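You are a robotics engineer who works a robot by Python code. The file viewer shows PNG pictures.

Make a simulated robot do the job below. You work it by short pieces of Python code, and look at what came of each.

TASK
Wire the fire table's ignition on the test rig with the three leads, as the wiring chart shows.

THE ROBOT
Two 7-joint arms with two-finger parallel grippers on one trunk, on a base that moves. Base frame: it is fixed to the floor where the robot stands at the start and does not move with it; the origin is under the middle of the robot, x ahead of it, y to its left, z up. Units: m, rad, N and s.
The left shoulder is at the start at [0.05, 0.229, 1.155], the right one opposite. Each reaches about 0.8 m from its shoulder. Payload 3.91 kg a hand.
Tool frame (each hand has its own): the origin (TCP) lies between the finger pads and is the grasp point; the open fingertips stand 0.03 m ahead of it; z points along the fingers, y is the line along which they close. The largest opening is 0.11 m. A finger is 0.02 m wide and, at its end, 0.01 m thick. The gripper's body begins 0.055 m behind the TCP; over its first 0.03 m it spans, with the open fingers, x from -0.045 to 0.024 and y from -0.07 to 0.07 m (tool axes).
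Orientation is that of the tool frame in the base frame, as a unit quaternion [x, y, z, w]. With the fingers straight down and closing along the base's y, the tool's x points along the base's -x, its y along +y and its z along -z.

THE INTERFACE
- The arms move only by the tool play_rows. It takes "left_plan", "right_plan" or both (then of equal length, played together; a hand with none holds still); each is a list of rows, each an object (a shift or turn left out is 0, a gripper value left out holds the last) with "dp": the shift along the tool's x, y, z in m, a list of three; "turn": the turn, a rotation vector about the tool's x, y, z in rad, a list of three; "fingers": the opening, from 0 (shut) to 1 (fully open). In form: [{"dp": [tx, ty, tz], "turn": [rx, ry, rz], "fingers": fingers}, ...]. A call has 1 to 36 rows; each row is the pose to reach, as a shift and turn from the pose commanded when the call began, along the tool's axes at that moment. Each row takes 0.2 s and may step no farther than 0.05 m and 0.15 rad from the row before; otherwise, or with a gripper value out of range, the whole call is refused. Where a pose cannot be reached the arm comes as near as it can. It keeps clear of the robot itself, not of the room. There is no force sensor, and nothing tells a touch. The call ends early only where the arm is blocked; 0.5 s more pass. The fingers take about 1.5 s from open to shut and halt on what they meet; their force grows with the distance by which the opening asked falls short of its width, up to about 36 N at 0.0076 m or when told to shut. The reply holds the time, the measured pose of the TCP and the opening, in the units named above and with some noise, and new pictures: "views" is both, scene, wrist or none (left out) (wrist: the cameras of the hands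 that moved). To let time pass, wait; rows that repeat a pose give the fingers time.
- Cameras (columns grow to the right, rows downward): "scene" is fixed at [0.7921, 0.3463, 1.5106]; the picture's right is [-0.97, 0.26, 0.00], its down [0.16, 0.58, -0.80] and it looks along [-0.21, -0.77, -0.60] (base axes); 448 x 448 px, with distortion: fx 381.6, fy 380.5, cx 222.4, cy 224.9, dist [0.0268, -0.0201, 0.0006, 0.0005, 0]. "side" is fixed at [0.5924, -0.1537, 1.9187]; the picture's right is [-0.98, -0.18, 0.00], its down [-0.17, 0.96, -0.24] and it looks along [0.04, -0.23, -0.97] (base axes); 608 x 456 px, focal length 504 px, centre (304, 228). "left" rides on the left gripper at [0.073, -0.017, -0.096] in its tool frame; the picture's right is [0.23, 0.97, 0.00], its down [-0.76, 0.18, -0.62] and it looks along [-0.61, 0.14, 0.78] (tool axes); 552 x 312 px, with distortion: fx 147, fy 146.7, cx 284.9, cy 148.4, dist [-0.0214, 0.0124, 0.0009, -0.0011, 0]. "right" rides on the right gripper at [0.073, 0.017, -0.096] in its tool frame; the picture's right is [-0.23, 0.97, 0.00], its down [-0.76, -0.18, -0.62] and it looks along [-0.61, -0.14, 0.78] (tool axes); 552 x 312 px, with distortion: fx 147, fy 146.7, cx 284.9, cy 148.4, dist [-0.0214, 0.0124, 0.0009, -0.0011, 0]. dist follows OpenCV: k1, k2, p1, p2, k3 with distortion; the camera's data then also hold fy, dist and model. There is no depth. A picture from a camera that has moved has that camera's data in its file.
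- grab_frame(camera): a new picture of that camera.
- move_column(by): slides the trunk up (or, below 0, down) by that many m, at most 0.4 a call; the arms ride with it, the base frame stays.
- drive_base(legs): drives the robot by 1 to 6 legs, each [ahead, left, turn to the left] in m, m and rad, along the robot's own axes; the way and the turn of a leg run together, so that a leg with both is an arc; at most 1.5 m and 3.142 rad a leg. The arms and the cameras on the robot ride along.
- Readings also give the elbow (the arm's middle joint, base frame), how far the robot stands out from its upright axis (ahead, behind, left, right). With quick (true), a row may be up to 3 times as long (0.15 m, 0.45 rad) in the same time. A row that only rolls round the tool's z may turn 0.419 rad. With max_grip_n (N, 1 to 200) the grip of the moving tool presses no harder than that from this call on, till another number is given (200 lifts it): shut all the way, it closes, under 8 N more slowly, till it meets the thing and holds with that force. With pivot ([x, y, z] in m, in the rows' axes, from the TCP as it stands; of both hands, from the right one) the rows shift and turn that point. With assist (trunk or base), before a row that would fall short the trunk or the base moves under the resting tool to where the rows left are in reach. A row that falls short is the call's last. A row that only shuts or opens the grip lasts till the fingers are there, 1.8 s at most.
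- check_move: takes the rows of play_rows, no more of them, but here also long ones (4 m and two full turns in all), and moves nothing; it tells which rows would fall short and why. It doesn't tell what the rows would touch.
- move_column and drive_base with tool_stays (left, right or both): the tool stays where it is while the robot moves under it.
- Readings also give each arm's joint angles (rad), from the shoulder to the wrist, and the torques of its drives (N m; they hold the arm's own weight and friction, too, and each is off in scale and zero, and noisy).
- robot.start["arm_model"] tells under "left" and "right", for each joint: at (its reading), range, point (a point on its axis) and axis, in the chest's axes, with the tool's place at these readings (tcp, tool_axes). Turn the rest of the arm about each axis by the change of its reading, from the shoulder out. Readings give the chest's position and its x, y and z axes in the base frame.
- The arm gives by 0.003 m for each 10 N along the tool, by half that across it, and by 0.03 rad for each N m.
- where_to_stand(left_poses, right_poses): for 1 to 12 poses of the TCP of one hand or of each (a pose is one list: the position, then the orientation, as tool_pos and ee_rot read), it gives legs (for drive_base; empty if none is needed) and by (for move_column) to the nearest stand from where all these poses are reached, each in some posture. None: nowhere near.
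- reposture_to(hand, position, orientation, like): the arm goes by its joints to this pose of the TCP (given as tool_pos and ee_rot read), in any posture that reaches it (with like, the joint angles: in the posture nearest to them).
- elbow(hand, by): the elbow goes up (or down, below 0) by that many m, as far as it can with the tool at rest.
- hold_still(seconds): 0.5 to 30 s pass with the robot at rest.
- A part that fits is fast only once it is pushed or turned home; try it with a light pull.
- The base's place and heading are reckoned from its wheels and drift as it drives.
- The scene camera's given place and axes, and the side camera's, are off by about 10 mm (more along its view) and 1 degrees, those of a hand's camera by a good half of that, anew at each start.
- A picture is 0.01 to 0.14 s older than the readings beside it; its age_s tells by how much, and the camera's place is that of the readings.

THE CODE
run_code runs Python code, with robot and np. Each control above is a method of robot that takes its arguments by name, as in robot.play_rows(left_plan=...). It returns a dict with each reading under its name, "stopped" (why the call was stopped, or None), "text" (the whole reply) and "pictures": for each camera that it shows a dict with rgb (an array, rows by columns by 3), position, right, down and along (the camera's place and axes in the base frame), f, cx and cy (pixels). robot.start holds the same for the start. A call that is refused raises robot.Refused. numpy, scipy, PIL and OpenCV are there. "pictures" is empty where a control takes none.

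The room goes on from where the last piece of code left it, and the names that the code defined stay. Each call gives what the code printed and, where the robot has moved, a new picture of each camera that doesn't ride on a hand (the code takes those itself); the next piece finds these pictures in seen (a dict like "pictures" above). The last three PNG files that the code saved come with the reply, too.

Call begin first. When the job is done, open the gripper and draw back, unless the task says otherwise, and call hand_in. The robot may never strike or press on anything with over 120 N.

Request:
begin()

```text
The code runs in /workdir/runs/start0.
t: 0.0
left_tool_pos: [0.4143, -0.0295, 1.1653]
left_ee_rot: [-0.002, 1.0, -0.001, 0.0]
left_gripper_width: 0.11
left_joint angles: [1.972, 0.129, -1.435, 1.408, -1.199, 1.808, -1.789]
left_joint torques: [10.81, 1.6, 3.02, -2.72, 0.1, 0.16, -0.27]
left_elbow: [0.3337, 0.2492, 1.277]
right_tool_pos: [0.3055, -0.3273, 1.2055]
right_ee_rot: [0.0, 1.0, 0.0, 0.0]
right_gripper_width: 0.11
right_joint angles: [0.021, 2.103, 0.532, 2.0, -0.845, 1.775, -2.491]
right_joint torques: [5.09, 6.87, 4.0, -3.42, 0.04, -0.03, 0.01]
right_elbow: [0.0643, -0.4901, 1.3224]
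trunk travel left (down, up): [-0.375, 0.128]
robot x, y, heading: [0.0035, -0.0008, -0.003]
stands out: [0.46, 0.295, 0.309, 0.565]
chest position: [-0.0007, -0.0003, 1.1557]
chest axes: [[1.0, 0.0, 0.0], [0.0, 1.0, 0.0], [0.0, 0.0, 1.0]]
at 0 s; pictures: scene, side
```

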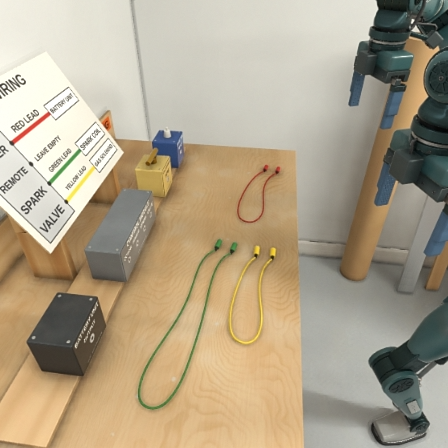

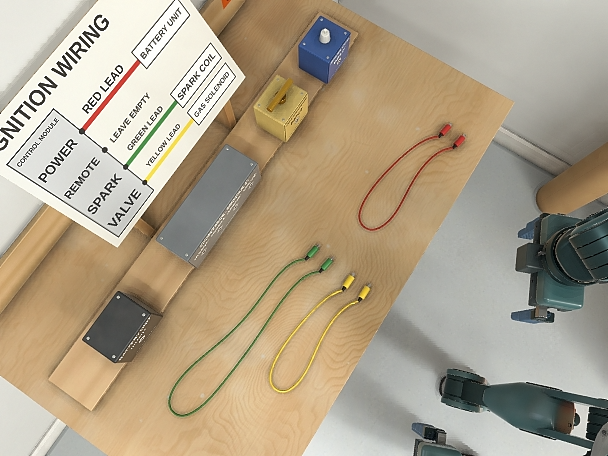

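```python
import json, cv2
from PIL import Image
st=robot.start
for k,v in st.items():
    if k not in('pictures','text'): print(k,v)
for c,p in st['pictures'].items():
    print(c,{k:v for k,v in p.items() if k!='rgb'})
def save(img,name,s=2,box=None):
    im=Image.fromarray(img)
    if box: im=im.crop(box)
    im=im.resize((int(im.width*s),int(im.height*s)),Image.LANCZOS); im.save(name)
save(st['pictures']['scene']['rgb'],'a.png',2.5)
save(st['pictures']['side']['rgb'],'b.png',2.5)
for h in ['left','right']:
    r=robot.grab_frame(camera=h)
    print(r['text'])
    globals()['p'+h]=r['pictures'][h]
save(np.vstack([pleft['rgb'],pright['rgb']]),'c.png',2)
```

```text
stopped None
t 0.0
left_tool_pos [0.4143, -0.0295, 1.1653]
left_ee_rot [-0.002, 1.0, -0.001, 0.0]
left_gripper_width 0.11
left_joint angles [1.972, 0.129, -1.435, 1.408, -1.199, 1.808, -1.789]
left_joint torques [10.81, 1.6, 3.02, -2.72, 0.1, 0.16, -0.27]
left_elbow [0.3337, 0.2492, 1.277]
right_tool_pos [0.3055, -0.3273, 1.2055]
right_ee_rot [0.0, 1.0, 0.0, 0.0]
right_gripper_width 0.11
right_joint angles [0.021, 2.103, 0.532, 2.0, -0.845, 1.775, -2.491]
right_joint torques [5.09, 6.87, 4.0, -3.42, 0.04, -0.03, 0.01]
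right_elbow [0.0643, -0.4901, 1.3224]
trunk travel left (down, up) [-0.375, 0.128]
robot x, y, heading [0.0035, -0.0008, -0.003]
stands out [0.46, 0.295, 0.309, 0.565]
chest position [-0.0007, -0.0003, 1.1557]
chest axes [[1.0, 0.0, 0.0], [0.0, 1.0, 0.0], [0.0, 0.0, 1.0]]
arm_model {'left': {'at': [1.97152, 0.12846, -1.43431, 1.40796, -1.19869, 1.80834, -1.78931], 'range': [[-1.15192, 2.96706], [-0.40143, 2.56563], [-2.56563, 2.56563], [0.03491, 2.51327], [-2.86234, 2.86234], [-2.00713, 2.00713], [-3.00197, 3.00197]], 'point': [[0.05, 0.1646, 0.0], [0.05, 0.229, 0.0], [0.1349, 0.2409, 0.036], [0.3344, 0.2491, 0.1234], [0.3724, 0.1637, 0.1531], [0.4155, -0.0299, 0.2011], [0.4155, -0.0299, 0.1461]], 'axis': [[0.0, -1.0, 0.0], [-0.39, 0.0, 0.9208], [-0.9132, -0.1281, -0.3868], [0.4024, -0.135, -0.9054], [-0.211, 0.9488, -0.2353], [0.9762, 0.2171, 0.0], [0.0, 0.0, 1.0]], 'slides': [False, False, False, False, False, False, False], 'tcp': [0.4155, -0.0299, 0.0111], 'tool_axes': [[-1.0, -0.0003, 0.0], [-0.0003, 1.0, 0.0], [0.0, 0.0, -1.0]]}, 'right': {'at': [0.02164, 2.10295, 0.53163, 2.00102, -0.84387, 1.7743, -2.49041], 'range': [[-1.15192, 2.96706], [-0.40143, 2.56563], [-2.56563, 2.56563], [0.03491, 2.51327], [-2.86234, 2.86234], [-2.00713, 2.00713], [-3.00197, 3.00197]], 'point': [[0.05, -0.1646, 0.0], [0.05, -0.229, 0.0], [0.049, -0.3091, 0.0472], [0.0637, -0.491, 0.1663], [0.1454, -0.4476, 0.1988], [0.3043, -0.3266, 0.2401], [0.3044, -0.3266, 0.1851]], 'axis': [[0.0, -1.0, 0.0], [-0.9998, 0.0, -0.0216], [-0.011, -0.8618, 0.5072], [-0.5228, 0.4373, 0.7317], [0.7793, 0.5931, 0.2023], [-0.6056, 0.7957, -0.0002], [0.0003, 0.0, -1.0]], 'slides': [False, False, False, False, False, False, False], 'tcp': [0.3044, -0.3266, 0.0501], 'tool_axes': [[-1.0, 0.0006, -0.0003], [0.0006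, 1.0, 0.0], [0.0003, 0.0, -1.0]]}}
scene {'position': array([0.7921, 0.3463, 1.5106]), 'right': array([-0.9661,  0.2581,  0.    ]), 'down': array([ 0.1556,  0.5824, -0.7979]), 'along': array([-0.2059, -0.7709, -0.6028]), 'f': 381.6, 'cx': 222.4, 'cy': 224.9, 'fy': 380.5, 'dist': array([ 0.0268, -0.0201,  0.0006,  0.0005,  0.    ]), 'model': 'radial', 'age_s': 0.082}
right {'position': array([ 0.2321, -0.3097,  1.2992]), 'right': array([2.281e-01, 9.736e-01, 5.000e-04]), 'down': array([ 0.7601, -0.1784,  0.6248]), 'along': array([ 0.6085, -0.1422, -0.7808]), 'f': 147.0, 'cx': 284.9, 'cy': 148.4, 'fy': 146.7, 'dist': array([-0.0214,  0.0124,  0.0009, -0.0011,  0.    ]), 'model': 'radial', 'age_s': 0.093}
left {'position': array([ 0.3434, -0.0461,  1.2612]), 'right': array([-0.2263,  0.9741,  0.0013]), 'down': array([0.7617, 0.1761, 0.6235]), 'along': array([ 0.6071,  0.1421, -0.7818]), 'f': 147.0, 'cx': 284.9, 'cy': 148.4, 'fy': 146.7, 'dist': array([-0.0214,  0.0124,  0.0009, -0.0011,  0.    ]), 'model': 'radial', 'age_s': 0.089}
side {'position': array([ 0.5924, -0.1537,  1.9187]), 'right': array([-0.9842, -0.1768,  0.    ]), 'down': array([-0.1718,  0.9561, -0.2375]), 'along': array([ 0.042 , -0.2337, -0.9714]), 'f': 504.3, 'cx': 304.0, 'cy': 228.0, 'age_s': 0.088}
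taken
taken
at 0 s; pictures: a.png, b.png, c.png
```

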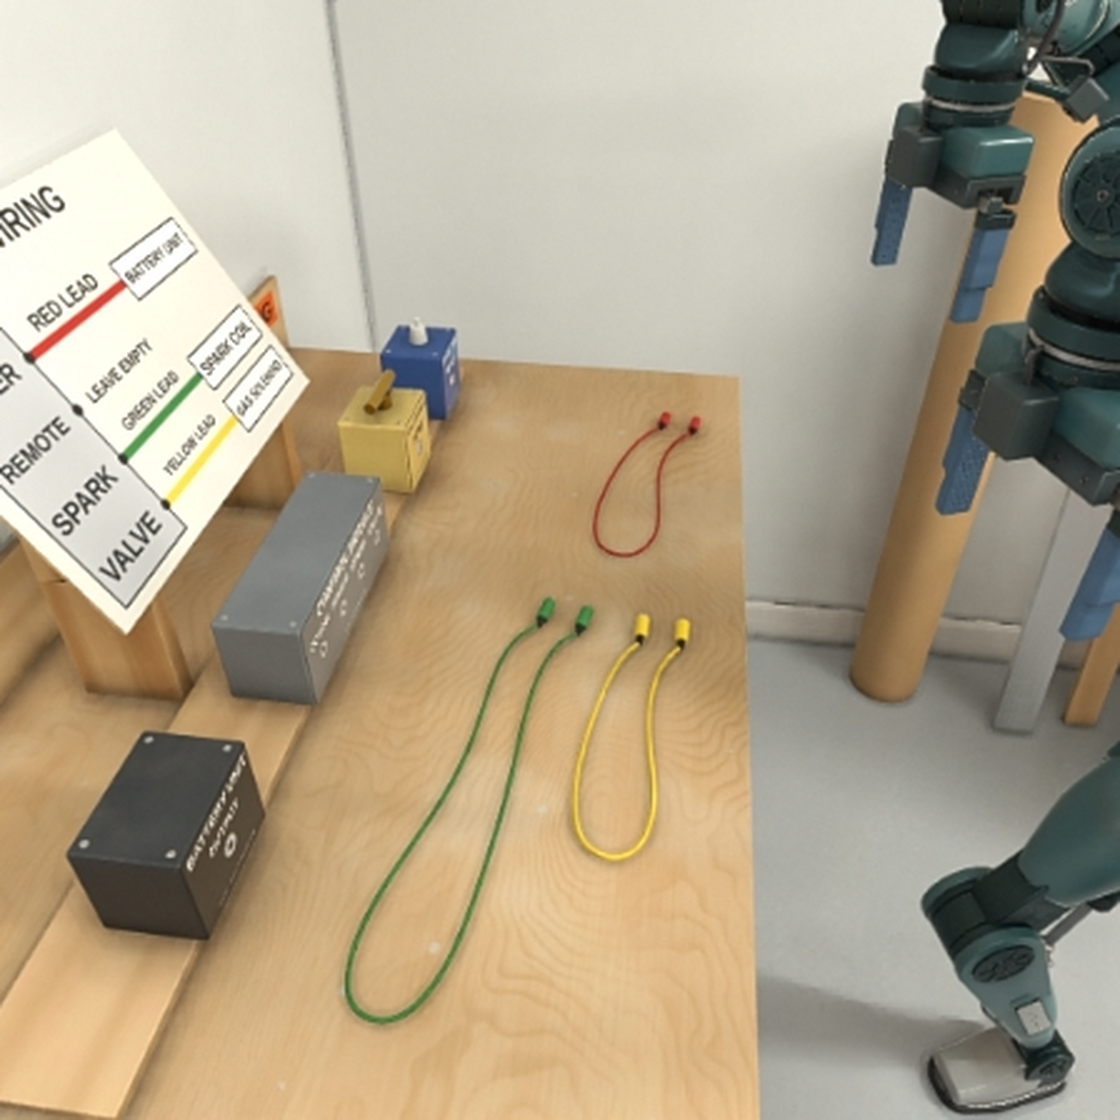

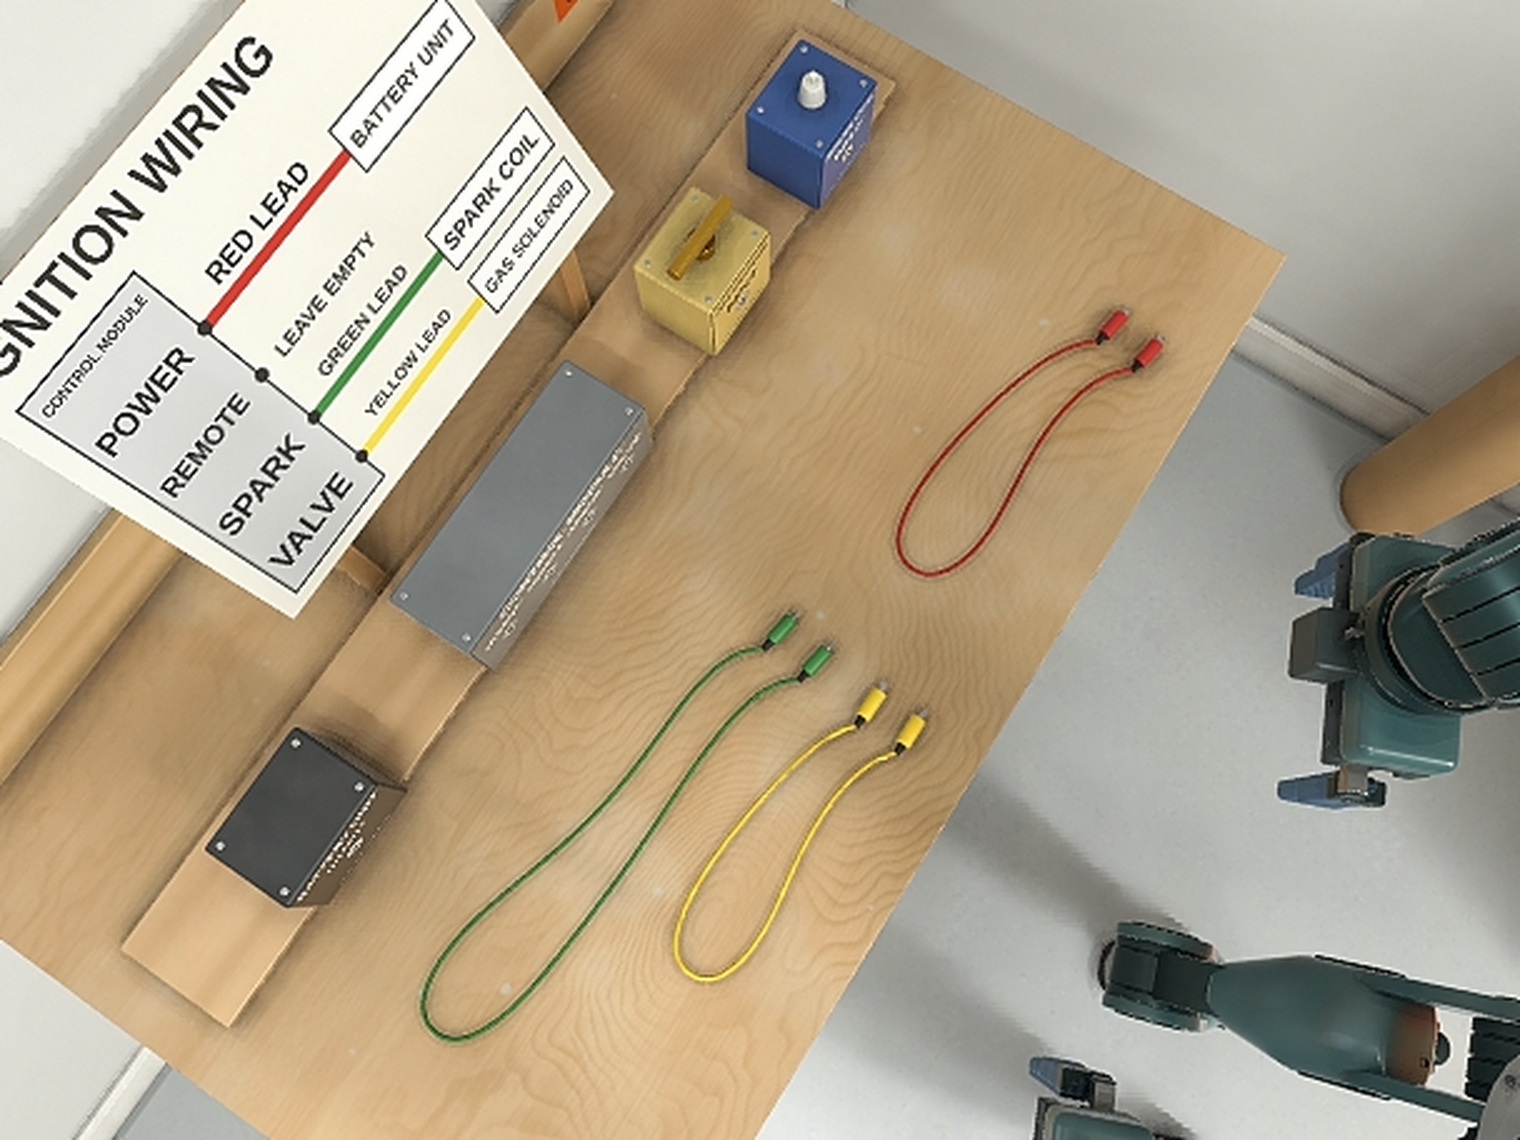

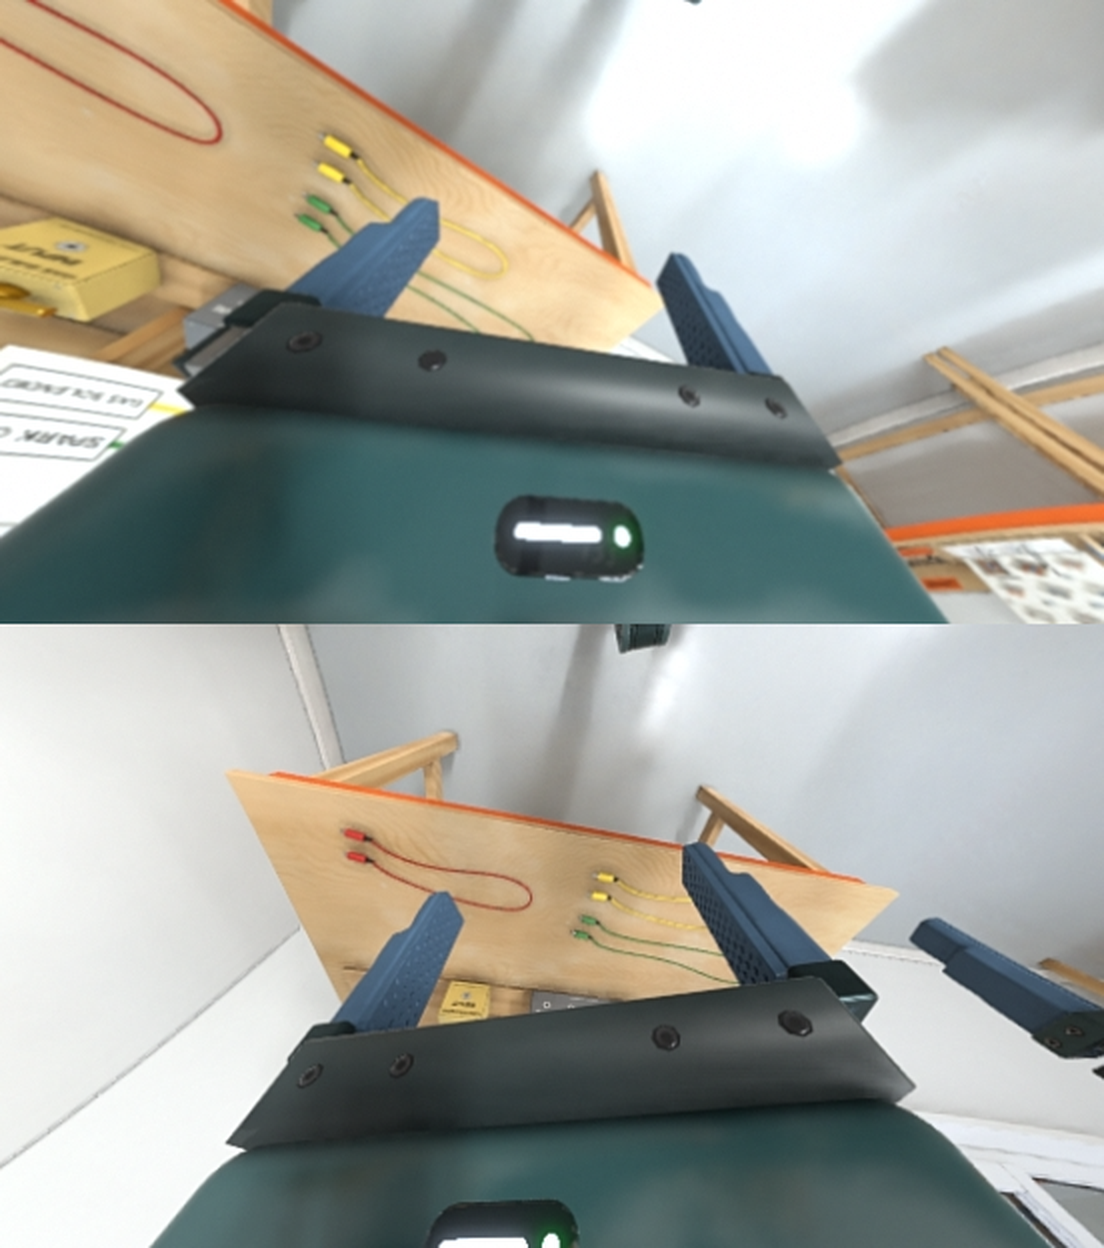

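```python
from scipy.spatial.transform import Rotation as Rot
np.set_printoptions(precision=4,suppress=True,linewidth=150)
def Kof(p): return np.array([[p['f'],0,p['cx']],[0,p.get('fy',p['f']),p['cy']],[0,0,1.]])
def Dof(p): return np.array(p.get('dist',np.zeros(5)),float)
def Rof(p): return np.array([p['right'],p['down'],p['along']]).T
def ray(p,uv):
    n=cv2.undistortPointsIter(np.array([[uv]],float),Kof(p),Dof(p),None,None,(3,50,1e-9))[0,0]
    d=Rof(p)@np.array([n[0],n[1],1]); return np.array(p['position']),d/np.linalg.norm(d)
def proj(p,X):
    X=np.atleast_2d(X); Xc=(X-p['position'])@Rof(p)
    return cv2.projectPoints(Xc,np.zeros(3),np.zeros(3),Kof(p),Dof(p))[0][:,0]
def tri(obs):
    A=np.zeros((3,3));b=np.zeros(3)
    for p,uv in obs:
        o,d=ray(p,uv);M=np.eye(3)-np.outer(d,d);A+=M;b+=M@o
    X=np.linalg.solve(A,b)
    return X,[float(np.round(np.linalg.norm(proj(p,X)[0]-uv),1)) for p,uv in obs]
def onz(p,uv,z):
    o,d=ray(p,uv);return o+d*(z-o[2])/d[2]
S=st['pictures']['scene'];D=st['pictures']['side']
def f(u,v,s=2.5): return np.array([(u+.5)/s-.5,(v+.5)/s-.5])
pts={'r1':((664,420),(1114,324)),'r2':((695,424),(1149,351)),'g1':((546,608),(783,628)),'g2':((584,617),(817,659)),'y1':((642,626),(872,701)),'y2':((682,631),(911,731)),
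'corner':((739,377),(1286,256)),'batA':((147,740),(296,743)),'batB':((227,746),(359,787)),'batC':((171,854),(285,891)),'batD':((84,843),(220,845)),
'cmA':((225,617),(403,596)),'cmB':((294,624),(467,638)),'cmC':((369,483),(629,411)),'knob':((418,320),(812,76)),'chart':((127,634),(293,617)),'chart2':((309,379),(613,192)),'batsock':((230,845),(355,841))}
for k,(a,b) in pts.items(): print(k,*tri([(S,f(*a)),(D,f(*b))]))
```

```text
r1 [ 0.3794 -0.6605  0.9239] [0.8, 1.2]
r2 [ 0.3464 -0.6406  0.924 ] [0.4, 0.6]
g1 [ 0.6128 -0.3536  0.9088] [1.3, 1.6]
g2 [ 0.5805 -0.3334  0.9067] [1.0, 1.2]
y1 [ 0.5304 -0.3074  0.9057] [0.7, 0.9]
y2 [ 0.4962 -0.289   0.9072] [0.8, 1.0]
corner [ 0.239  -0.7498  0.9239] [0.4, 0.6]
batA [ 0.9509 -0.1892  0.989 ] [3.0, 2.8]
batB [ 0.8957 -0.1664  0.991 ] [2.4, 2.3]
batC [ 0.9309 -0.0853  0.9858] [2.6, 2.2]
batD [ 0.9854 -0.1081  0.9869] [2.7, 2.3]
cmA [ 0.8976 -0.3099  0.9951] [2.2, 2.3]
cmB [ 0.843  -0.2874  0.994 ] [2.1, 2.3]
cmC [ 0.76   -0.4838  0.9982] [1.9, 2.4]
knob [ 0.6655 -0.7685  1.0442] [1.3, 2.1]
chart [ 0.9645 -0.276   1.0204] [2.5, 2.5]
chart2 [ 0.8018 -0.6428  1.0416] [2.2, 3.0]
batsock [ 0.9061 -0.1269  0.9321] [1.7, 1.6]
at 0 s; pictures: none, as the robot has not moved
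```

```python
def f2(u,v,off=0): return f(u,v-off,2)
L=pleft;Rr=pright
ob={'r1':[(Rr,f2(357,857,624))],'r2':[(Rr,f2(355,835,624))],'g1':[(Rr,f2(582,936,624)),(L,f2(309,222))],'g2':[(Rr,f2(590,920,624)),(L,f2(319,205))],
'y1':[(Rr,f2(601,897,624)),(L,f2(331,173))],'y2':[(Rr,f2(605,878,624)),(L,f2(338,147))],'corner':[(Rr,f2(228,770,624))]}
for k,o in ob.items():
    a,b=pts[k]
    print(k,tri(o+[(S,f(*a)),(D,f(*b))]), tri(o) if len(o)>1 else '', [onz(p,uv,0.90) for p,uv in o])
print('edge',onz(D,f(1286,256),0.9),onz(D,f(765,1140),0.9),onz(S,f(739,377),0.9),onz(S,f(757,1119),0.9),onz(Rr,f2(898,891,624),0.9))
print('foot',tri([(S,f(930,1065)),(D,f(1097,965))]),'ankle',tri([(S,f(1050,1060)),(D,f(1200,985))]),'knee',tri([(S,f(950,900)),(D,f(1130,965))]))
print(onz(S,f(930,1065),0.02),onz(S,f(1070,1085),0.02))
```

```text
r1 (array([ 0.3655, -0.6777,  0.8979]), [5.0, 4.7, 3.4])  [array([ 0.351 , -0.6629,  0.9   ])]
r2 (array([ 0.333 , -0.6545,  0.9012]), [5.1, 4.3, 3.2])  [array([ 0.3207, -0.6429,  0.9   ])]
g1 (array([ 0.6049, -0.3701,  0.8766]), [1.0, 3.9, 5.9, 5.8]) (array([ 0.6038, -0.3729,  0.8674]), [1.2, 1.7]) [array([ 0.5813, -0.3696,  0.9   ]), array([ 0.5774, -0.3425,  0.9   ])]
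g2 (array([ 0.572 , -0.3481,  0.8764]), [1.3, 3.2, 5.6, 5.4]) (array([ 0.5718, -0.351 ,  0.8661]), [0.7, 1.0]) [array([ 0.5482, -0.3485,  0.9   ]), array([ 0.5495, -0.323 ,  0.9   ])]
y1 (array([ 0.5216, -0.3193,  0.8797]), [1.2, 3.6, 4.8, 4.8]) (array([ 0.5215, -0.3218,  0.8694]), [1.1, 1.5]) [array([ 0.5051, -0.322 ,  0.9   ]), array([ 0.504 , -0.2979,  0.9   ])]
y2 (array([ 0.4862, -0.3032,  0.8793]), [2.2, 3.4, 4.5, 5.9]) (array([ 0.4886, -0.3089,  0.8639]), [1.2, 1.6]) [array([ 0.4713, -0.31  ,  0.9   ]), array([ 0.4718, -0.2827,  0.9   ])]
corner (array([ 0.2241, -0.7616,  0.9001]), [8.0, 4.8, 2.5])  [array([ 0.214, -0.737,  0.9  ])]
edge [ 0.2293 -0.7636  0.9   ] [0.5557 0.0327 0.9   ] [ 0.2178 -0.7947  0.9   ] [0.6106 0.1287 0.9   ] [0.6027 0.1498 0.9   ]
foot (array([ 0.143 , -0.1258,  0.1915]), [1.3, 1.3]) ankle (array([-0.0221, -0.1128,  0.1532]), [5.2, 5.2]) knee (array([ 0.2112, -0.1384,  0.5779]), [1.5, 1.7])
[ 0.0628 -0.189   0.02  ] [-0.1226 -0.1101  0.02  ]
at 0 s; pictures: none, as the robot has not moved
```

```python
from scipy.optimize import least_squares
AM=st['arm_model']
def fk(h,q,full=False):
    m=AM[h];R=np.eye(3);t=np.zeros(3);P=[]
    for i in range(7):
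        a=np.array(m['axis'][i]);a=a/np.linalg.norm(a);p=np.array(m['point'][i])
        P.append(R@p+t)
        Ri=Rot.from_rotvec(a*(q[i]-m['at'][i])).as_matrix()
        t=R@(p-Ri@p)+t;R=R@Ri
    T=R@np.array(m['tcp'])+t;RT=R@np.array(m['tool_axes']).T
    return (T,RT,P) if full else (T,RT)
def ik(h,pos,R,q0,w=0.01):
    rg=np.array(AM[h]['range'])
    def res(q):
        T,RT=fk(h,q);return np.r_[T-pos,0.3*Rot.from_matrix(RT@R.T).as_rotvec(),w*0.1*(q-q0)]
    s=least_squares(res,np.clip(q0,rg[:,0]+.06,rg[:,1]-.06),bounds=(rg[:,0]+.05,rg[:,1]-.05),max_nfev=60)
    return s.x,np.linalg.norm(s.fun[:6])
UP=np.array([0,0,1.])
def gR(yaw,t,back=True):
    a=np.array([np.cos(yaw),np.sin(yaw),0]);z=np.sin(t)*a-np.cos(t)*UP;x=-np.cos(t)*a-np.sin(t)*UP
    if not back:x=-x
    return np.array([x,np.cross(z,x),z]).T
d=np.radians
q0={'left':np.array(st['left_joint angles']),'right':np.array(st['right_joint angles'])}
# robot-frame, stand n=.24,l=-.12
for h in ['left','right']:
  for nm,(n,l,z,yaw) in {'red':(.58,-.47,.895,-90),'yel':(.58,-.09,.895,-90),'grn':(.69,-.1,.895,-90),'pow':(.86,.03,.93,0),'cm4':(.86,-.15,.93,0),'bat':(.86,.225,.93,0),'sol':(.86,-.33,.93,0),'coil':(.86,-.46,.93,0)}.items():
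    q,e=ik(h,np.array([n-.24,l+.12,z-1.156]),gR(d(yaw),d(20)),q0[h])
    print(h,nm,np.round(q,2),round(e,3),np.round(fk(h,q,1)[2][3],2))
```

```text
left red [ 1.35 -0.35 -1.66  1.3  -1.88  1.04 -2.95] 0.081 [ 0.33  0.1  -0.06]
left yel [ 2.13  0.22 -2.48  2.17 -1.57  0.32 -2.95] 0.011 [0.32 0.28 0.15]
left grn [ 2.07  0.15 -2.52  1.93 -1.6   0.27 -2.95] 0.064 [0.33 0.26 0.13]
left pow [ 1.6   0.46 -1.78  1.28 -1.76  1.16 -2.25] 0.0 [0.34 0.35 0.  ]
left cm4 [ 1.59 -0.06 -1.81  0.88 -1.7   1.19 -2.15] 0.0 [0.36 0.19 0.  ]
left bat [ 1.57  0.83 -1.72  1.24 -1.67  1.1  -2.69] 0.0 [ 0.27  0.44 -0.  ]
left sol [ 1.46 -0.35 -1.57  0.66 -1.97  1.21 -2.08] 0.072 [ 0.33  0.1  -0.03]
left coil [ 1.45 -0.35 -1.57  0.81 -2.03  1.11 -1.94] 0.168 [ 0.33  0.1  -0.04]
right red [-0.91  2.15  0.46  2.22 -1.79  1.25 -0.45] 0.0 [ 0.2  -0.48  0.09]
right yel [-1.1   2.52  1.06  2.29 -1.45  1.18 -0.03] 0.195 [ 0.29 -0.4   0.11]
right grn [-1.1   2.52  1.02  2.09 -1.47  1.16 -0.23] 0.206 [ 0.29 -0.4   0.11]
right pow [-1.1   2.52  1.05  1.93 -1.68  0.74 -1.82] 0.292 [ 0.29 -0.4   0.11]
right cm4 [-1.1   2.52  0.94  1.8  -1.63  0.78 -1.97] 0.16 [ 0.29 -0.4   0.11]
right bat [-1.1   2.52  1.13  2.02 -1.7   0.66 -1.72] 0.45 [ 0.29 -0.4   0.11]
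right sol [-1.1   2.52  0.75  1.57 -1.45  0.76 -2.29] 0.055 [ 0.29 -0.4   0.1 ]
right coil [-1.1   2.52  0.53  1.31 -1.07  0.68 -2.75] 0.011 [ 0.29 -0.4   0.1 ]
at 0 s; pictures: none, as the robot has not moved
```

```python
import time
def rod(a,th):
    K=np.array([[0,-a[2],a[1]],[a[2],0,-a[0]],[-a[1],a[0],0]]);return np.eye(3)+np.sin(th)*K+(1-np.cos(th))*K@K
AX={h:np.array([np.array(a)/np.linalg.norm(a) for a in AM[h]['axis']]) for h in AM}
PT={h:np.array(AM[h]['point']) for h in AM}
def fkj(h,q):
    m=AM[h];R=np.eye(3);t=np.zeros(3);P=[];A=[]
    for i in range(7):
        a=AX[h][i];p=PT[h][i];P.append(R@p+t);A.append(R@a)
        Ri=rod(a,q[i]-m['at'][i]);t=R@(p-Ri@p)+t;R=R@Ri
    T=R@np.array(m['tcp'])+t;RT=R@np.array(m['tool_axes']).T
    A=np.array(A);P=np.array(P)
    return T,RT,np.vstack([np.cross(A,T-P).T,0.3*A.T]),P
def ik(h,pos,R,q0,mar=0.05,it=60,center=0.0):
    rg=np.array(AM[h]['range']);lo=rg[:,0]+mar;hi=rg[:,1]-mar;q=np.clip(np.array(q0,float),lo,hi)
    mid=rg.mean(1);hw=(rg[:,1]-rg[:,0])/2
    for k in range(it):
        T,RT,J,P=fkj(h,q);e=np.r_[pos-T,0.3*cv2.Rodrigues(R@RT.T)[0][:,0]]
        if np.linalg.norm(e)<1e-4 and (center==0 or k>it-15):break
        W=np.ones(7)
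        for _ in range(2):
            Jw=J*W;Ji=Jw.T@np.linalg.inv(Jw@Jw.T+1e-3*np.eye(6));dq=Ji@e
            if center and k<it-15: dq+=(np.eye(7)-np.linalg.pinv(J)@J)@(-center*((q-mid)/hw)**5)
            W=np.where(((q<=lo)&(dq<0))|((q>=hi)&(dq>0)),0,W)
        q=np.clip(q+dq*min(1,0.4/np.abs(dq).max()),lo,hi)
    return q,np.linalg.norm(e)
def margin(h,q):
    rg=np.array(AM[h]['range']);return np.minimum(q-rg[:,0],rg[:,1]-q).min()
rng=np.random.default_rng(0)
def best(h,pos,R,N=10):
    rg=np.array(AM[h]['range']);out=[]
    for i in range(N):
        q,e=ik(h,pos,R,rng.uniform(rg[:,0],rg[:,1])*.7 if i else q0[h],center=0.3)
        if e<2e-3: out.append((margin(h,q),q))
    out.sort(key=lambda x:-x[0]);return out
t0=time.time()
for back in [True,False]:
 for h in ['left','right']:
  for nm,(n,l,z,yaw) in {'red':(.58,-.47,.895,-90),'yel':(.58,-.09,.895,-90),'grn':(.69,-.1,.895,-90),'pow':(.86,.03,.93,0),'cm4':(.86,-.15,.93,0),'bat':(.86,.225,.93,0),'coil':(.86,-.46,.93,0)}.items():
    o=best(h,np.array([n-.24,l+.12,z-1.156]),gR(d(yaw),d(20),back),6)
    print(back,h,nm,[(round(m,2),np.round(q,1).tolist(),np.round(fkj(h,q)[3][3],2).tolist()) for m,q in o[:1]])
print(time.time()-t0)
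```

```text
True left red []
True left yel [(np.float64(0.38), [1.2, 0.6, -1.4, 2.1, 1.3, -1.3, -0.1], [0.29, 0.39, -0.1])]
True left grn [(np.float64(0.42), [0.9, 0.4, -1.0, 1.7, 1.2, -1.6, -0.5], [0.29, 0.33, -0.17])]
True left pow [(np.float64(0.74), [1.6, 0.5, -1.7, 1.3, -1.8, 1.2, -2.3], [0.34, 0.35, -0.0])]
True left cm4 [(np.float64(0.35), [1.5, -0.0, -1.7, 0.9, -1.8, 1.2, -2.2], [0.36, 0.19, -0.01])]
True left bat [(np.float64(0.31), [1.5, 0.8, -1.6, 1.2, -1.7, 1.1, -2.7], [0.27, 0.44, -0.01])]
True left coil []
True right red [(np.float64(0.29), [-0.8, 2.3, 0.3, 2.2, -1.7, 1.1, -0.4], [0.21, -0.46, 0.12])]
True right yel [(np.float64(0.32), [1.7, -0.1, -1.9, 1.7, -1.5, 1.6, 0.1], [0.36, -0.19, 0.02])]
True right grn [(np.float64(0.33), [1.6, -0.1, -1.9, 1.3, -1.5, 1.6, -0.2], [0.36, -0.19, 0.0])]
True right pow []
True right cm4 [(np.float64(0.55), [1.6, 0.1, -1.7, 1.1, -1.8, 1.2, -2.1], [0.36, -0.25, -0.01])]
True right bat []
True right coil [(np.float64(0.75), [1.4, 0.8, -1.4, 1.2, 1.3, -1.3, 0.4], [0.27, -0.44, -0.04])]
False left red []
False left yel [(np.float64(0.38), [1.4, 0.6, -1.7, 2.1, -1.8, 1.1, -0.0], [0.31, 0.39, -0.04])]
False left grn [(np.float64(0.81), [1.4, 0.5, -1.6, 1.7, -1.6, 1.2, -0.4], [0.33, 0.36, -0.05])]
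False left pow [(np.float64(0.79), [1.5, 0.5, -1.7, 1.3, -1.8, 1.2, 0.9], [0.34, 0.35, -0.01])]
False left cm4 [(np.float64(0.36), [1.5, -0.0, -1.5, 0.9, 1.2, -1.3, -2.2], [0.36, 0.2, -0.03])]
False left bat [(np.float64(0.83), [1.5, 0.8, -1.5, 1.2, -1.8, 1.2, 0.4], [0.27, 0.44, -0.02])]
False left coil []
False right red [(np.float64(0.29), [1.4, 1.3, -1.7, 2.2, 1.2, -1.7, -0.6], [0.16, -0.52, -0.02])]
False right yel [(np.float64(0.34), [1.6, -0.1, -1.9, 1.7, 1.6, -1.6, 0.1], [0.36, -0.19, 0.01])]
False right grn [(np.float64(0.34), [1.6, -0.1, -1.8, 1.3, 1.6, -1.7, -0.2], [0.36, -0.19, -0.01])]
False right pow []
False right cm4 [(np.float64(0.55), [1.5, 0.1, -1.7, 1.1, -1.8, 1.3, 1.0], [0.36, -0.26, -0.01])]
False right bat []
False right coil [(np.float64(0.78), [1.4, 0.8, -1.4, 1.2, -1.8, 1.2, 0.4], [0.27, -0.44, -0.04])]
9.361471891403198
at 0 s; pictures: none, as the robot has not moved
```

```python
state={}
def upd(r):
    for k,v in r.items():
        if k not in('pictures','text'): state[k]=v
    if r.get('stopped'): print('STOPPED',r['stopped'])
    return r
upd(st)
def pose(h): return np.array(state[h+'_tool_pos']),Rot.from_quat(state[h+'_ee_rot']).as_matrix()
def Q(h): return np.array(state[h+'_joint angles'])
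def quat(R): return Rot.from_matrix(R).as_quat().tolist()
ch=np.array(st['chest position'])
pl=np.array([0.33,0.30,1.15]);ql,e=ik('left',pl-ch,gR(0,d(10)),q0['left'],center=.3);print(ql,e)
pr=np.array([0.40,-0.25,1.15]);qr,e=ik('right',pr-ch,gR(d(-20),d(10)),[1.9,.4,-1.5,1.7,-1.4,1.7,-1.9],center=.3);print(qr,e)
```

```text
[ 2.1523  1.2945 -1.5146  2.1896 -1.2095  1.8642 -2.1894] 2.8192246022152458e-11
[ 2.2077  0.989  -1.7174  1.982  -1.2669  1.7465 -1.8069] 3.380110626179842e-12
at 0 s; pictures: none, as the robot has not moved
```

```python
def show(r=None):
    for h in ['left','right']:
        p,R=pose(h);print(h,p,'rpy',np.round(Rot.from_matrix(R).as_euler('xyz',degrees=True),1),'q',np.round(Q(h),2),'w',state[h+'_gripper_width'])
    print('base',state['robot x, y, heading'],'chest',state['chest position'],'t',state['t'])
r=upd(robot.reposture_to(hand='left',position=pl.tolist(),orientation=quat(gR(0,d(10))),like=ql.tolist()));show()
r=upd(robot.reposture_to(hand='right',position=pr.tolist(),orientation=quat(gR(d(-20),d(10))),like=qr.tolist()));show();print(r['text'])
```

```text
left [0.3296 0.301  1.1507] rpy [180.   10.  179.9] q [ 2.05  1.3  -1.4   2.19 -1.22  1.89 -2.18] w 0.11
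right [ 0.3056 -0.3273  1.2054] rpy [180.   0. 180.] q [ 0.02  2.1   0.53  2.   -0.85  1.77 -2.49] w 0.11
base [0.0035, -0.0008, -0.003] chest [-0.0004, -0.0006, 1.1559] t 2.8
left [0.3294 0.301  1.1507] rpy [180.   10.  179.9] q [ 2.08  1.29 -1.43  2.19 -1.21  1.89 -2.18] w 0.11
right [ 0.4004 -0.2492  1.1507] rpy [179.9   9.7 160. ] q [ 2.22  0.99 -1.72  1.98 -1.26  1.74 -1.81] w 0.11
base [0.0035, -0.0008, -0.003] chest [0.0, -0.0004, 1.1543] t 7.5
t: 7.5
left_tool_pos: [0.3294, 0.301, 1.1507]
left_ee_rot: [0.001, 0.996, 0.0, 0.087]
left_gripper_width: 0.11
left_joint angles: [2.082, 1.292, -1.431, 2.189, -1.213, 1.887, -2.182]
left_joint torques: [4.61, -3.92, 1.85, -3.3, 0.02, -0.05, -0.28]
left_elbow: [0.139, 0.525, 1.2052]
right_tool_pos: [0.4004, -0.2492, 1.1507]
right_ee_rot: [0.173, 0.981, -0.014, 0.083]
right_gripper_width: 0.11
right_joint angles: [2.215, 0.99, -1.724, 1.979, -1.258, 1.745, -1.81]
right_joint torques: [8.89, -3.41, 5.18, -2.21, -0.09, -0.11, -0.02]
right_elbow: [0.1998, -0.4766, 1.265]
trunk travel left (down, up): [-0.375, 0.128]
robot x, y, heading: [0.0035, -0.0008, -0.003]
stands out: [0.438, 0.295, 0.585, 0.542]
chest position: [0.0, -0.0004, 1.1543]
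chest axes: [[1.0, 0.0, 0.0002], [0.0, 1.0, -0.0001], [-0.0002, 0.0001, 1.0]]
at 8 s; pictures: scene, side
```

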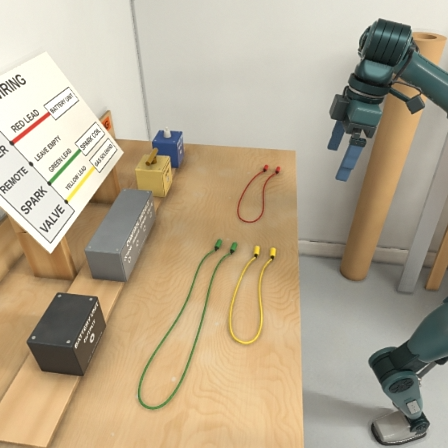

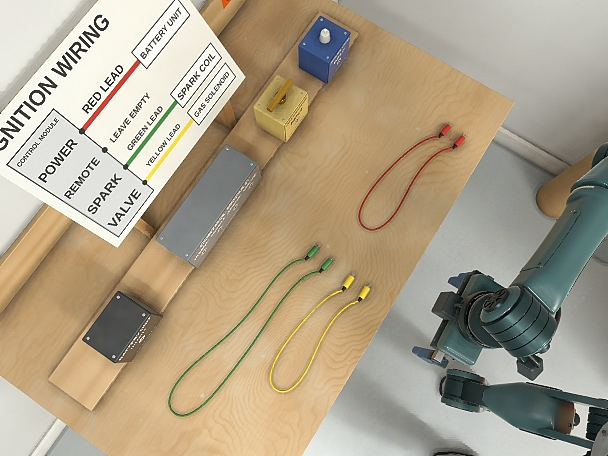

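```python
r=upd(robot.drive_base(legs=[[0,0,-0.398],[0.245,0.03,0]]));show();print(state['stands out'])
def grab(h):
    r=robot.grab_frame(camera=h);return r['pictures'][h]
r=robot.grab_frame(camera='right');print(r.keys())
a=grab('left');b=grab('right')
save(np.vstack([a['rgb'][::-1,::-1],b['rgb'][::-1,::-1]]),'c.png',2)
```

```text
left [0.6642 0.0783 1.1491] rpy [180.    9.9 157.1] q [ 2.08  1.29 -1.43  2.19 -1.21  1.89 -2.18] w 0.11
right [ 0.5161 -0.4549  1.1497] rpy [-179.9   10.   137.3] q [ 2.22  0.99 -1.72  1.98 -1.26  1.75 -1.81] w 0.11
base [0.2456, -0.0721, -0.398] chest [0.2436, -0.071, 1.1545] t 10.8
[0.438, 0.295, 0.585, 0.541]
dict_keys(['stopped', 'text', 'taken', 'pictures'])
at 11 s; pictures: scene, side, c.png
```

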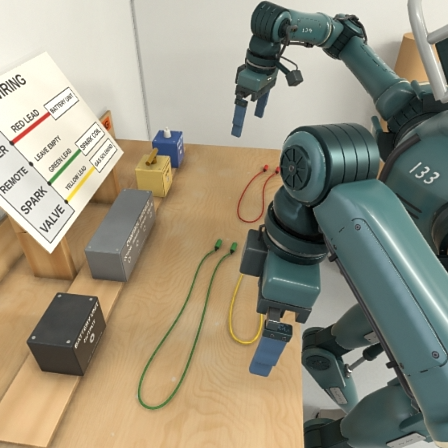

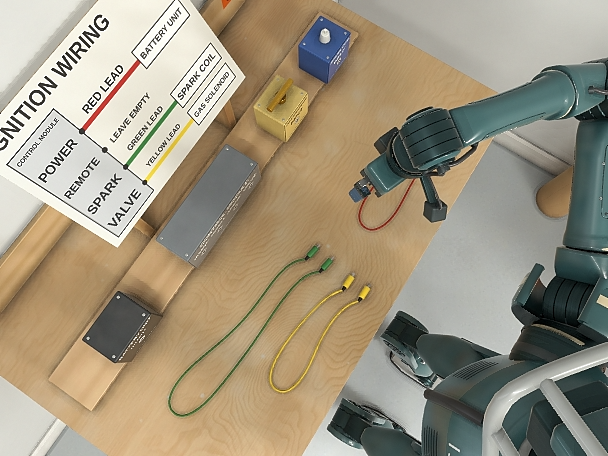

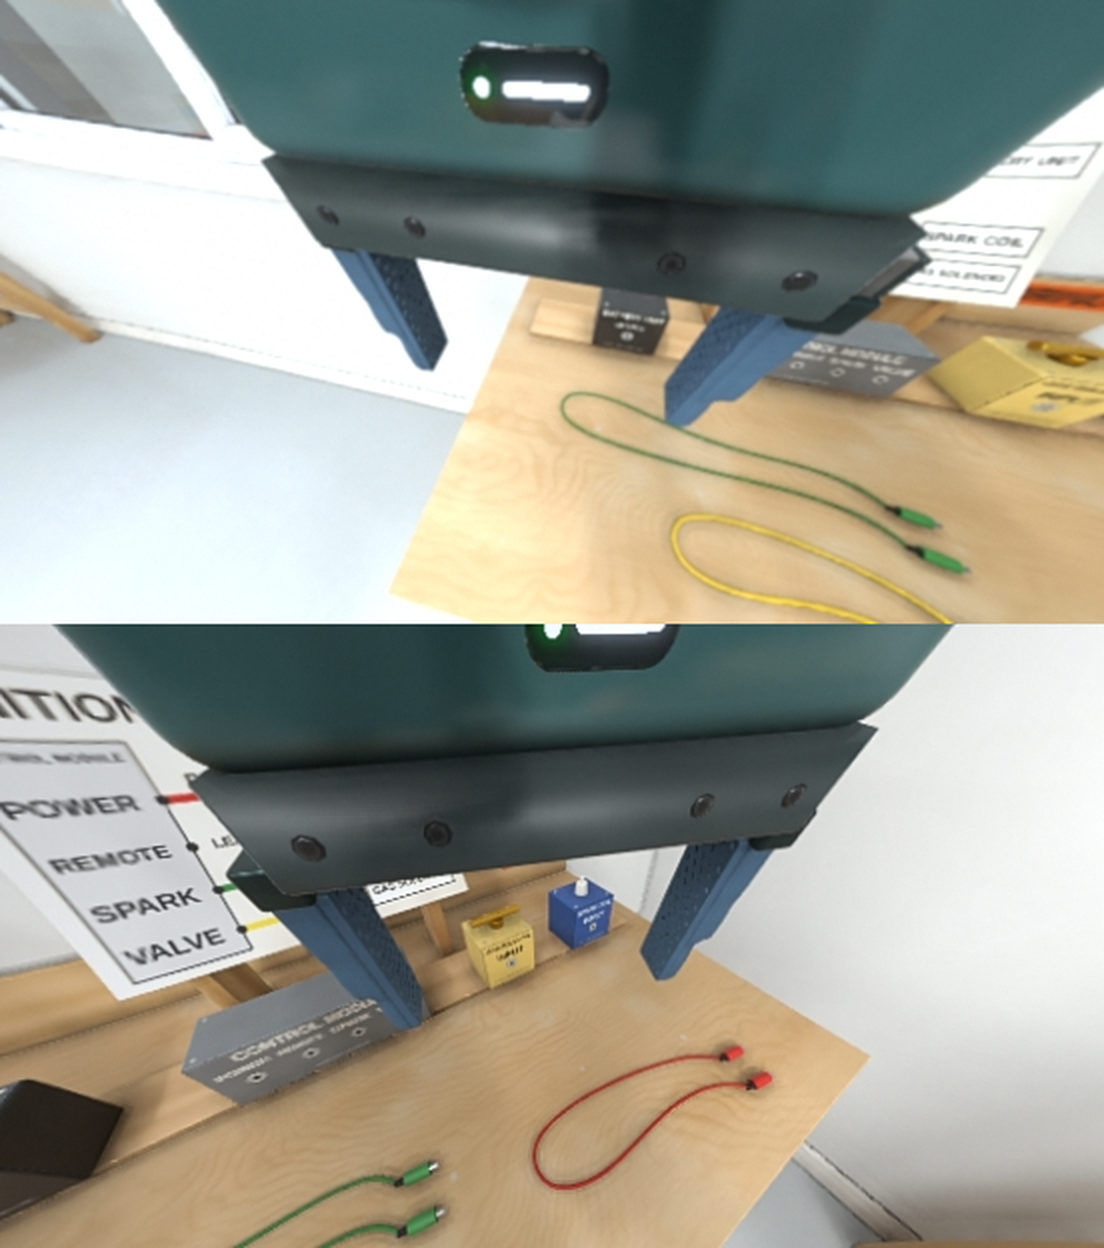

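```python
TH=-0.398
RW=Rot.from_euler('z',TH).as_matrix()   # W -> base
def poseW(h):
    p,R=pose(h);return RW.T@p,RW.T@R
def picW(p):
    q=dict(p)
    for k in['position','right','down','along']: q[k]=RW.T@np.array(p[k])
    return q
def rows_to(h,wps,fingers=None,step=0.03,astep=0.1,hold=0,start=None):
    p0,R0=start if start else poseW(h);rows=[];pa,Ra=p0,R0
    for pb,Rb in wps:
        pb=np.array(pb,float);rv=Rot.from_matrix(Ra.T@Rb).as_rotvec()
        N=int(max(1,np.ceil(np.linalg.norm(pb-pa)/step),np.ceil(np.linalg.norm(rv)/astep)))
        for i in range(1,N+1):
            s=i/N;p=pa+(pb-pa)*s;R=Ra@Rot.from_rotvec(rv*s).as_matrix()
            row={'dp':(R0.T@(p-p0)).tolist(),'turn':Rot.from_matrix(R0.T@R).as_rotvec().tolist()}
            if fingers is not None: row['fingers']=fingers
            rows.append(row)
        pa,Ra=pb,Rb
    return rows+[dict(rows[-1]) for _ in range(hold)]
def go(h,p,R=None,fingers=None,step=0.03,astep=0.1,hold=0,check=True,**kw):
    if R is None:R=poseW(h)[1]
    rows=rows_to(h,[(p,R)],fingers,step,astep,hold)
    r=upd(robot.play_rows(**{h+'_plan':rows},**kw))
    pp,RR=poseW(h);e=pp-np.array(p);ea=Rot.from_matrix(RR@R.T).magnitude()
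    if check and (np.linalg.norm(e)>0.004 or ea>0.03 or r['stopped']):
        print('OFF',e,ea,r['text']);raise RuntimeError('off')
    return r
def chk(h,p,R):
    r=robot.check_move(**{h+'_plan':rows_to(h,[(p,R)])});return r['text']
def show():
    for h in ['left','right']:
        p,R=poseW(h);print(h,p,'yaw %.1f tilt %.1f roll %.1f'%(np.degrees(np.arctan2(-R[0,1],R[1,1])),np.degrees(np.arcsin(-R[2,0])),np.degrees(np.arcsin(R[2,1]))),'q',np.round(Q(h),2),'w',state[h+'_gripper_width'])
    print('base',state['robot x, y, heading'],'chestW',RW.T@np.array(state['chest position']),'t',state['t'])
shots=[]
def shot(h='right',n=3):
    ps=[grab(h) for _ in range(n)]
    p=picW(ps[-1]);p['rgb']=np.mean([q['rgb'] for q in ps],0).round().astype(np.uint8)
    for k in['position','right','down','along']: p[k]=RW.T@np.mean([q[k] for q in ps],0)
    p['h']=h;p['tool']=poseW(h);p['base']=tuple(state['robot x, y, heading']);p['id']=len(shots);p['w']=state[h+'_gripper_width'];shots.append(p);return p
def view(ps,name='c.png',s=2,box=None):
    ims=[p['rgb'][::-1,::-1] for p in ps]
    if box: ims=[i[box[1]:box[3],box[0]:box[2]] for i in ims]
    save(np.vstack(ims),name,s)
def uf(u,v,s=2,row=0,box=(0,0,552,312)):
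    x=(u+.5)/s-.5+box[0];y=(v+.5)/s-.5-row*(box[3]-box[1])+box[1];return np.array([551-x,311-y])
a=picW(a);b=picW(b)
for k,(u,v) in {'pow':(257,1077),'rem':(310,1053),'spk':(359,1032),'sol':(511,963),'coil':(593,926)}.items(): print(k,onz(b,uf(u,v,2,1),0.905))
print(tri([(a,uf(838,372)),(b,uf(359,1032,2,1))]),tri([(a,uf(1044,407)),(b,uf(511,963,2,1))]),tri([(a,uf(917,518)),(b,uf(416,1174,2,1))]))
show()
print(chk('right',[0.76,-0.08,1.0],gR(0,d(20))))
```

```text
pow [0.8878 0.0253 0.905 ]
rem [ 0.8874 -0.0299  0.905 ]
spk [ 0.8849 -0.0875  0.905 ]
sol [ 0.8826 -0.3172  0.905 ]
coil [ 0.8803 -0.4875  0.905 ]
(array([ 0.8795, -0.0885,  0.9035]), [1.6, 1.9]) (array([ 0.8797, -0.3174,  0.903 ]), [1.4, 1.1]) (array([ 0.7   , -0.0997,  0.8636]), [3.4, 2.9])
left [0.5819 0.3296 1.1491] yaw -0.1 tilt 9.9 roll 0.0 q [ 2.08  1.29 -1.43  2.19 -1.21  1.89 -2.18] w 0.11
right [ 0.6521 -0.2193  1.1497] yaw -19.9 tilt 10.0 roll -0.1 q [ 2.22  0.99 -1.72  1.98 -1.26  1.75 -1.81] w 0.11
base [0.2456, -0.0721, -0.398] chestW [0.2521 0.029  1.1545] t 10.8
every row is in reach
at 11 s; pictures: scene, side
```

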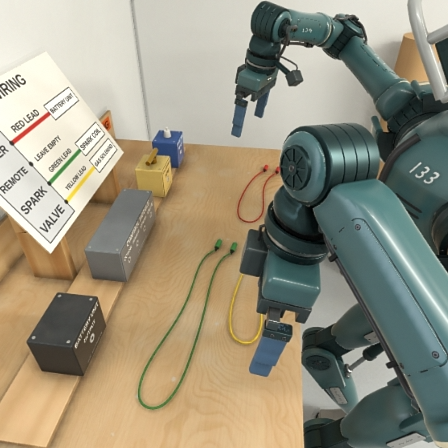

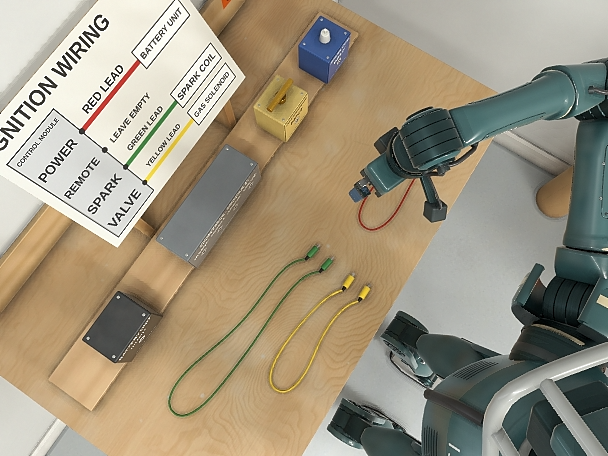

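```python
go('right',[0.76,-0.09,1.0],gR(0,d(20)));s0=shot()
go('right',[0.82,-0.09,0.945],gR(0,d(20)));s1=shot()
show()
view([s0,s1],s=2.5)
```

```text
left [0.5823 0.3296 1.1493] yaw -0.1 tilt 9.9 roll 0.0 q [ 2.08  1.29 -1.43  2.19 -1.21  1.89 -2.18] w 0.11
right [ 0.8178 -0.093   0.9452] yaw 0.1 tilt 19.9 roll -0.2 q [ 1.73  0.49 -1.9   1.54 -1.74  1.16 -2.03] w 0.11
base [0.243, -0.0713, -0.404] chestW [0.2504 0.0301 1.1539] t 14.8
at 15 s; pictures: scene, side, c.png
```

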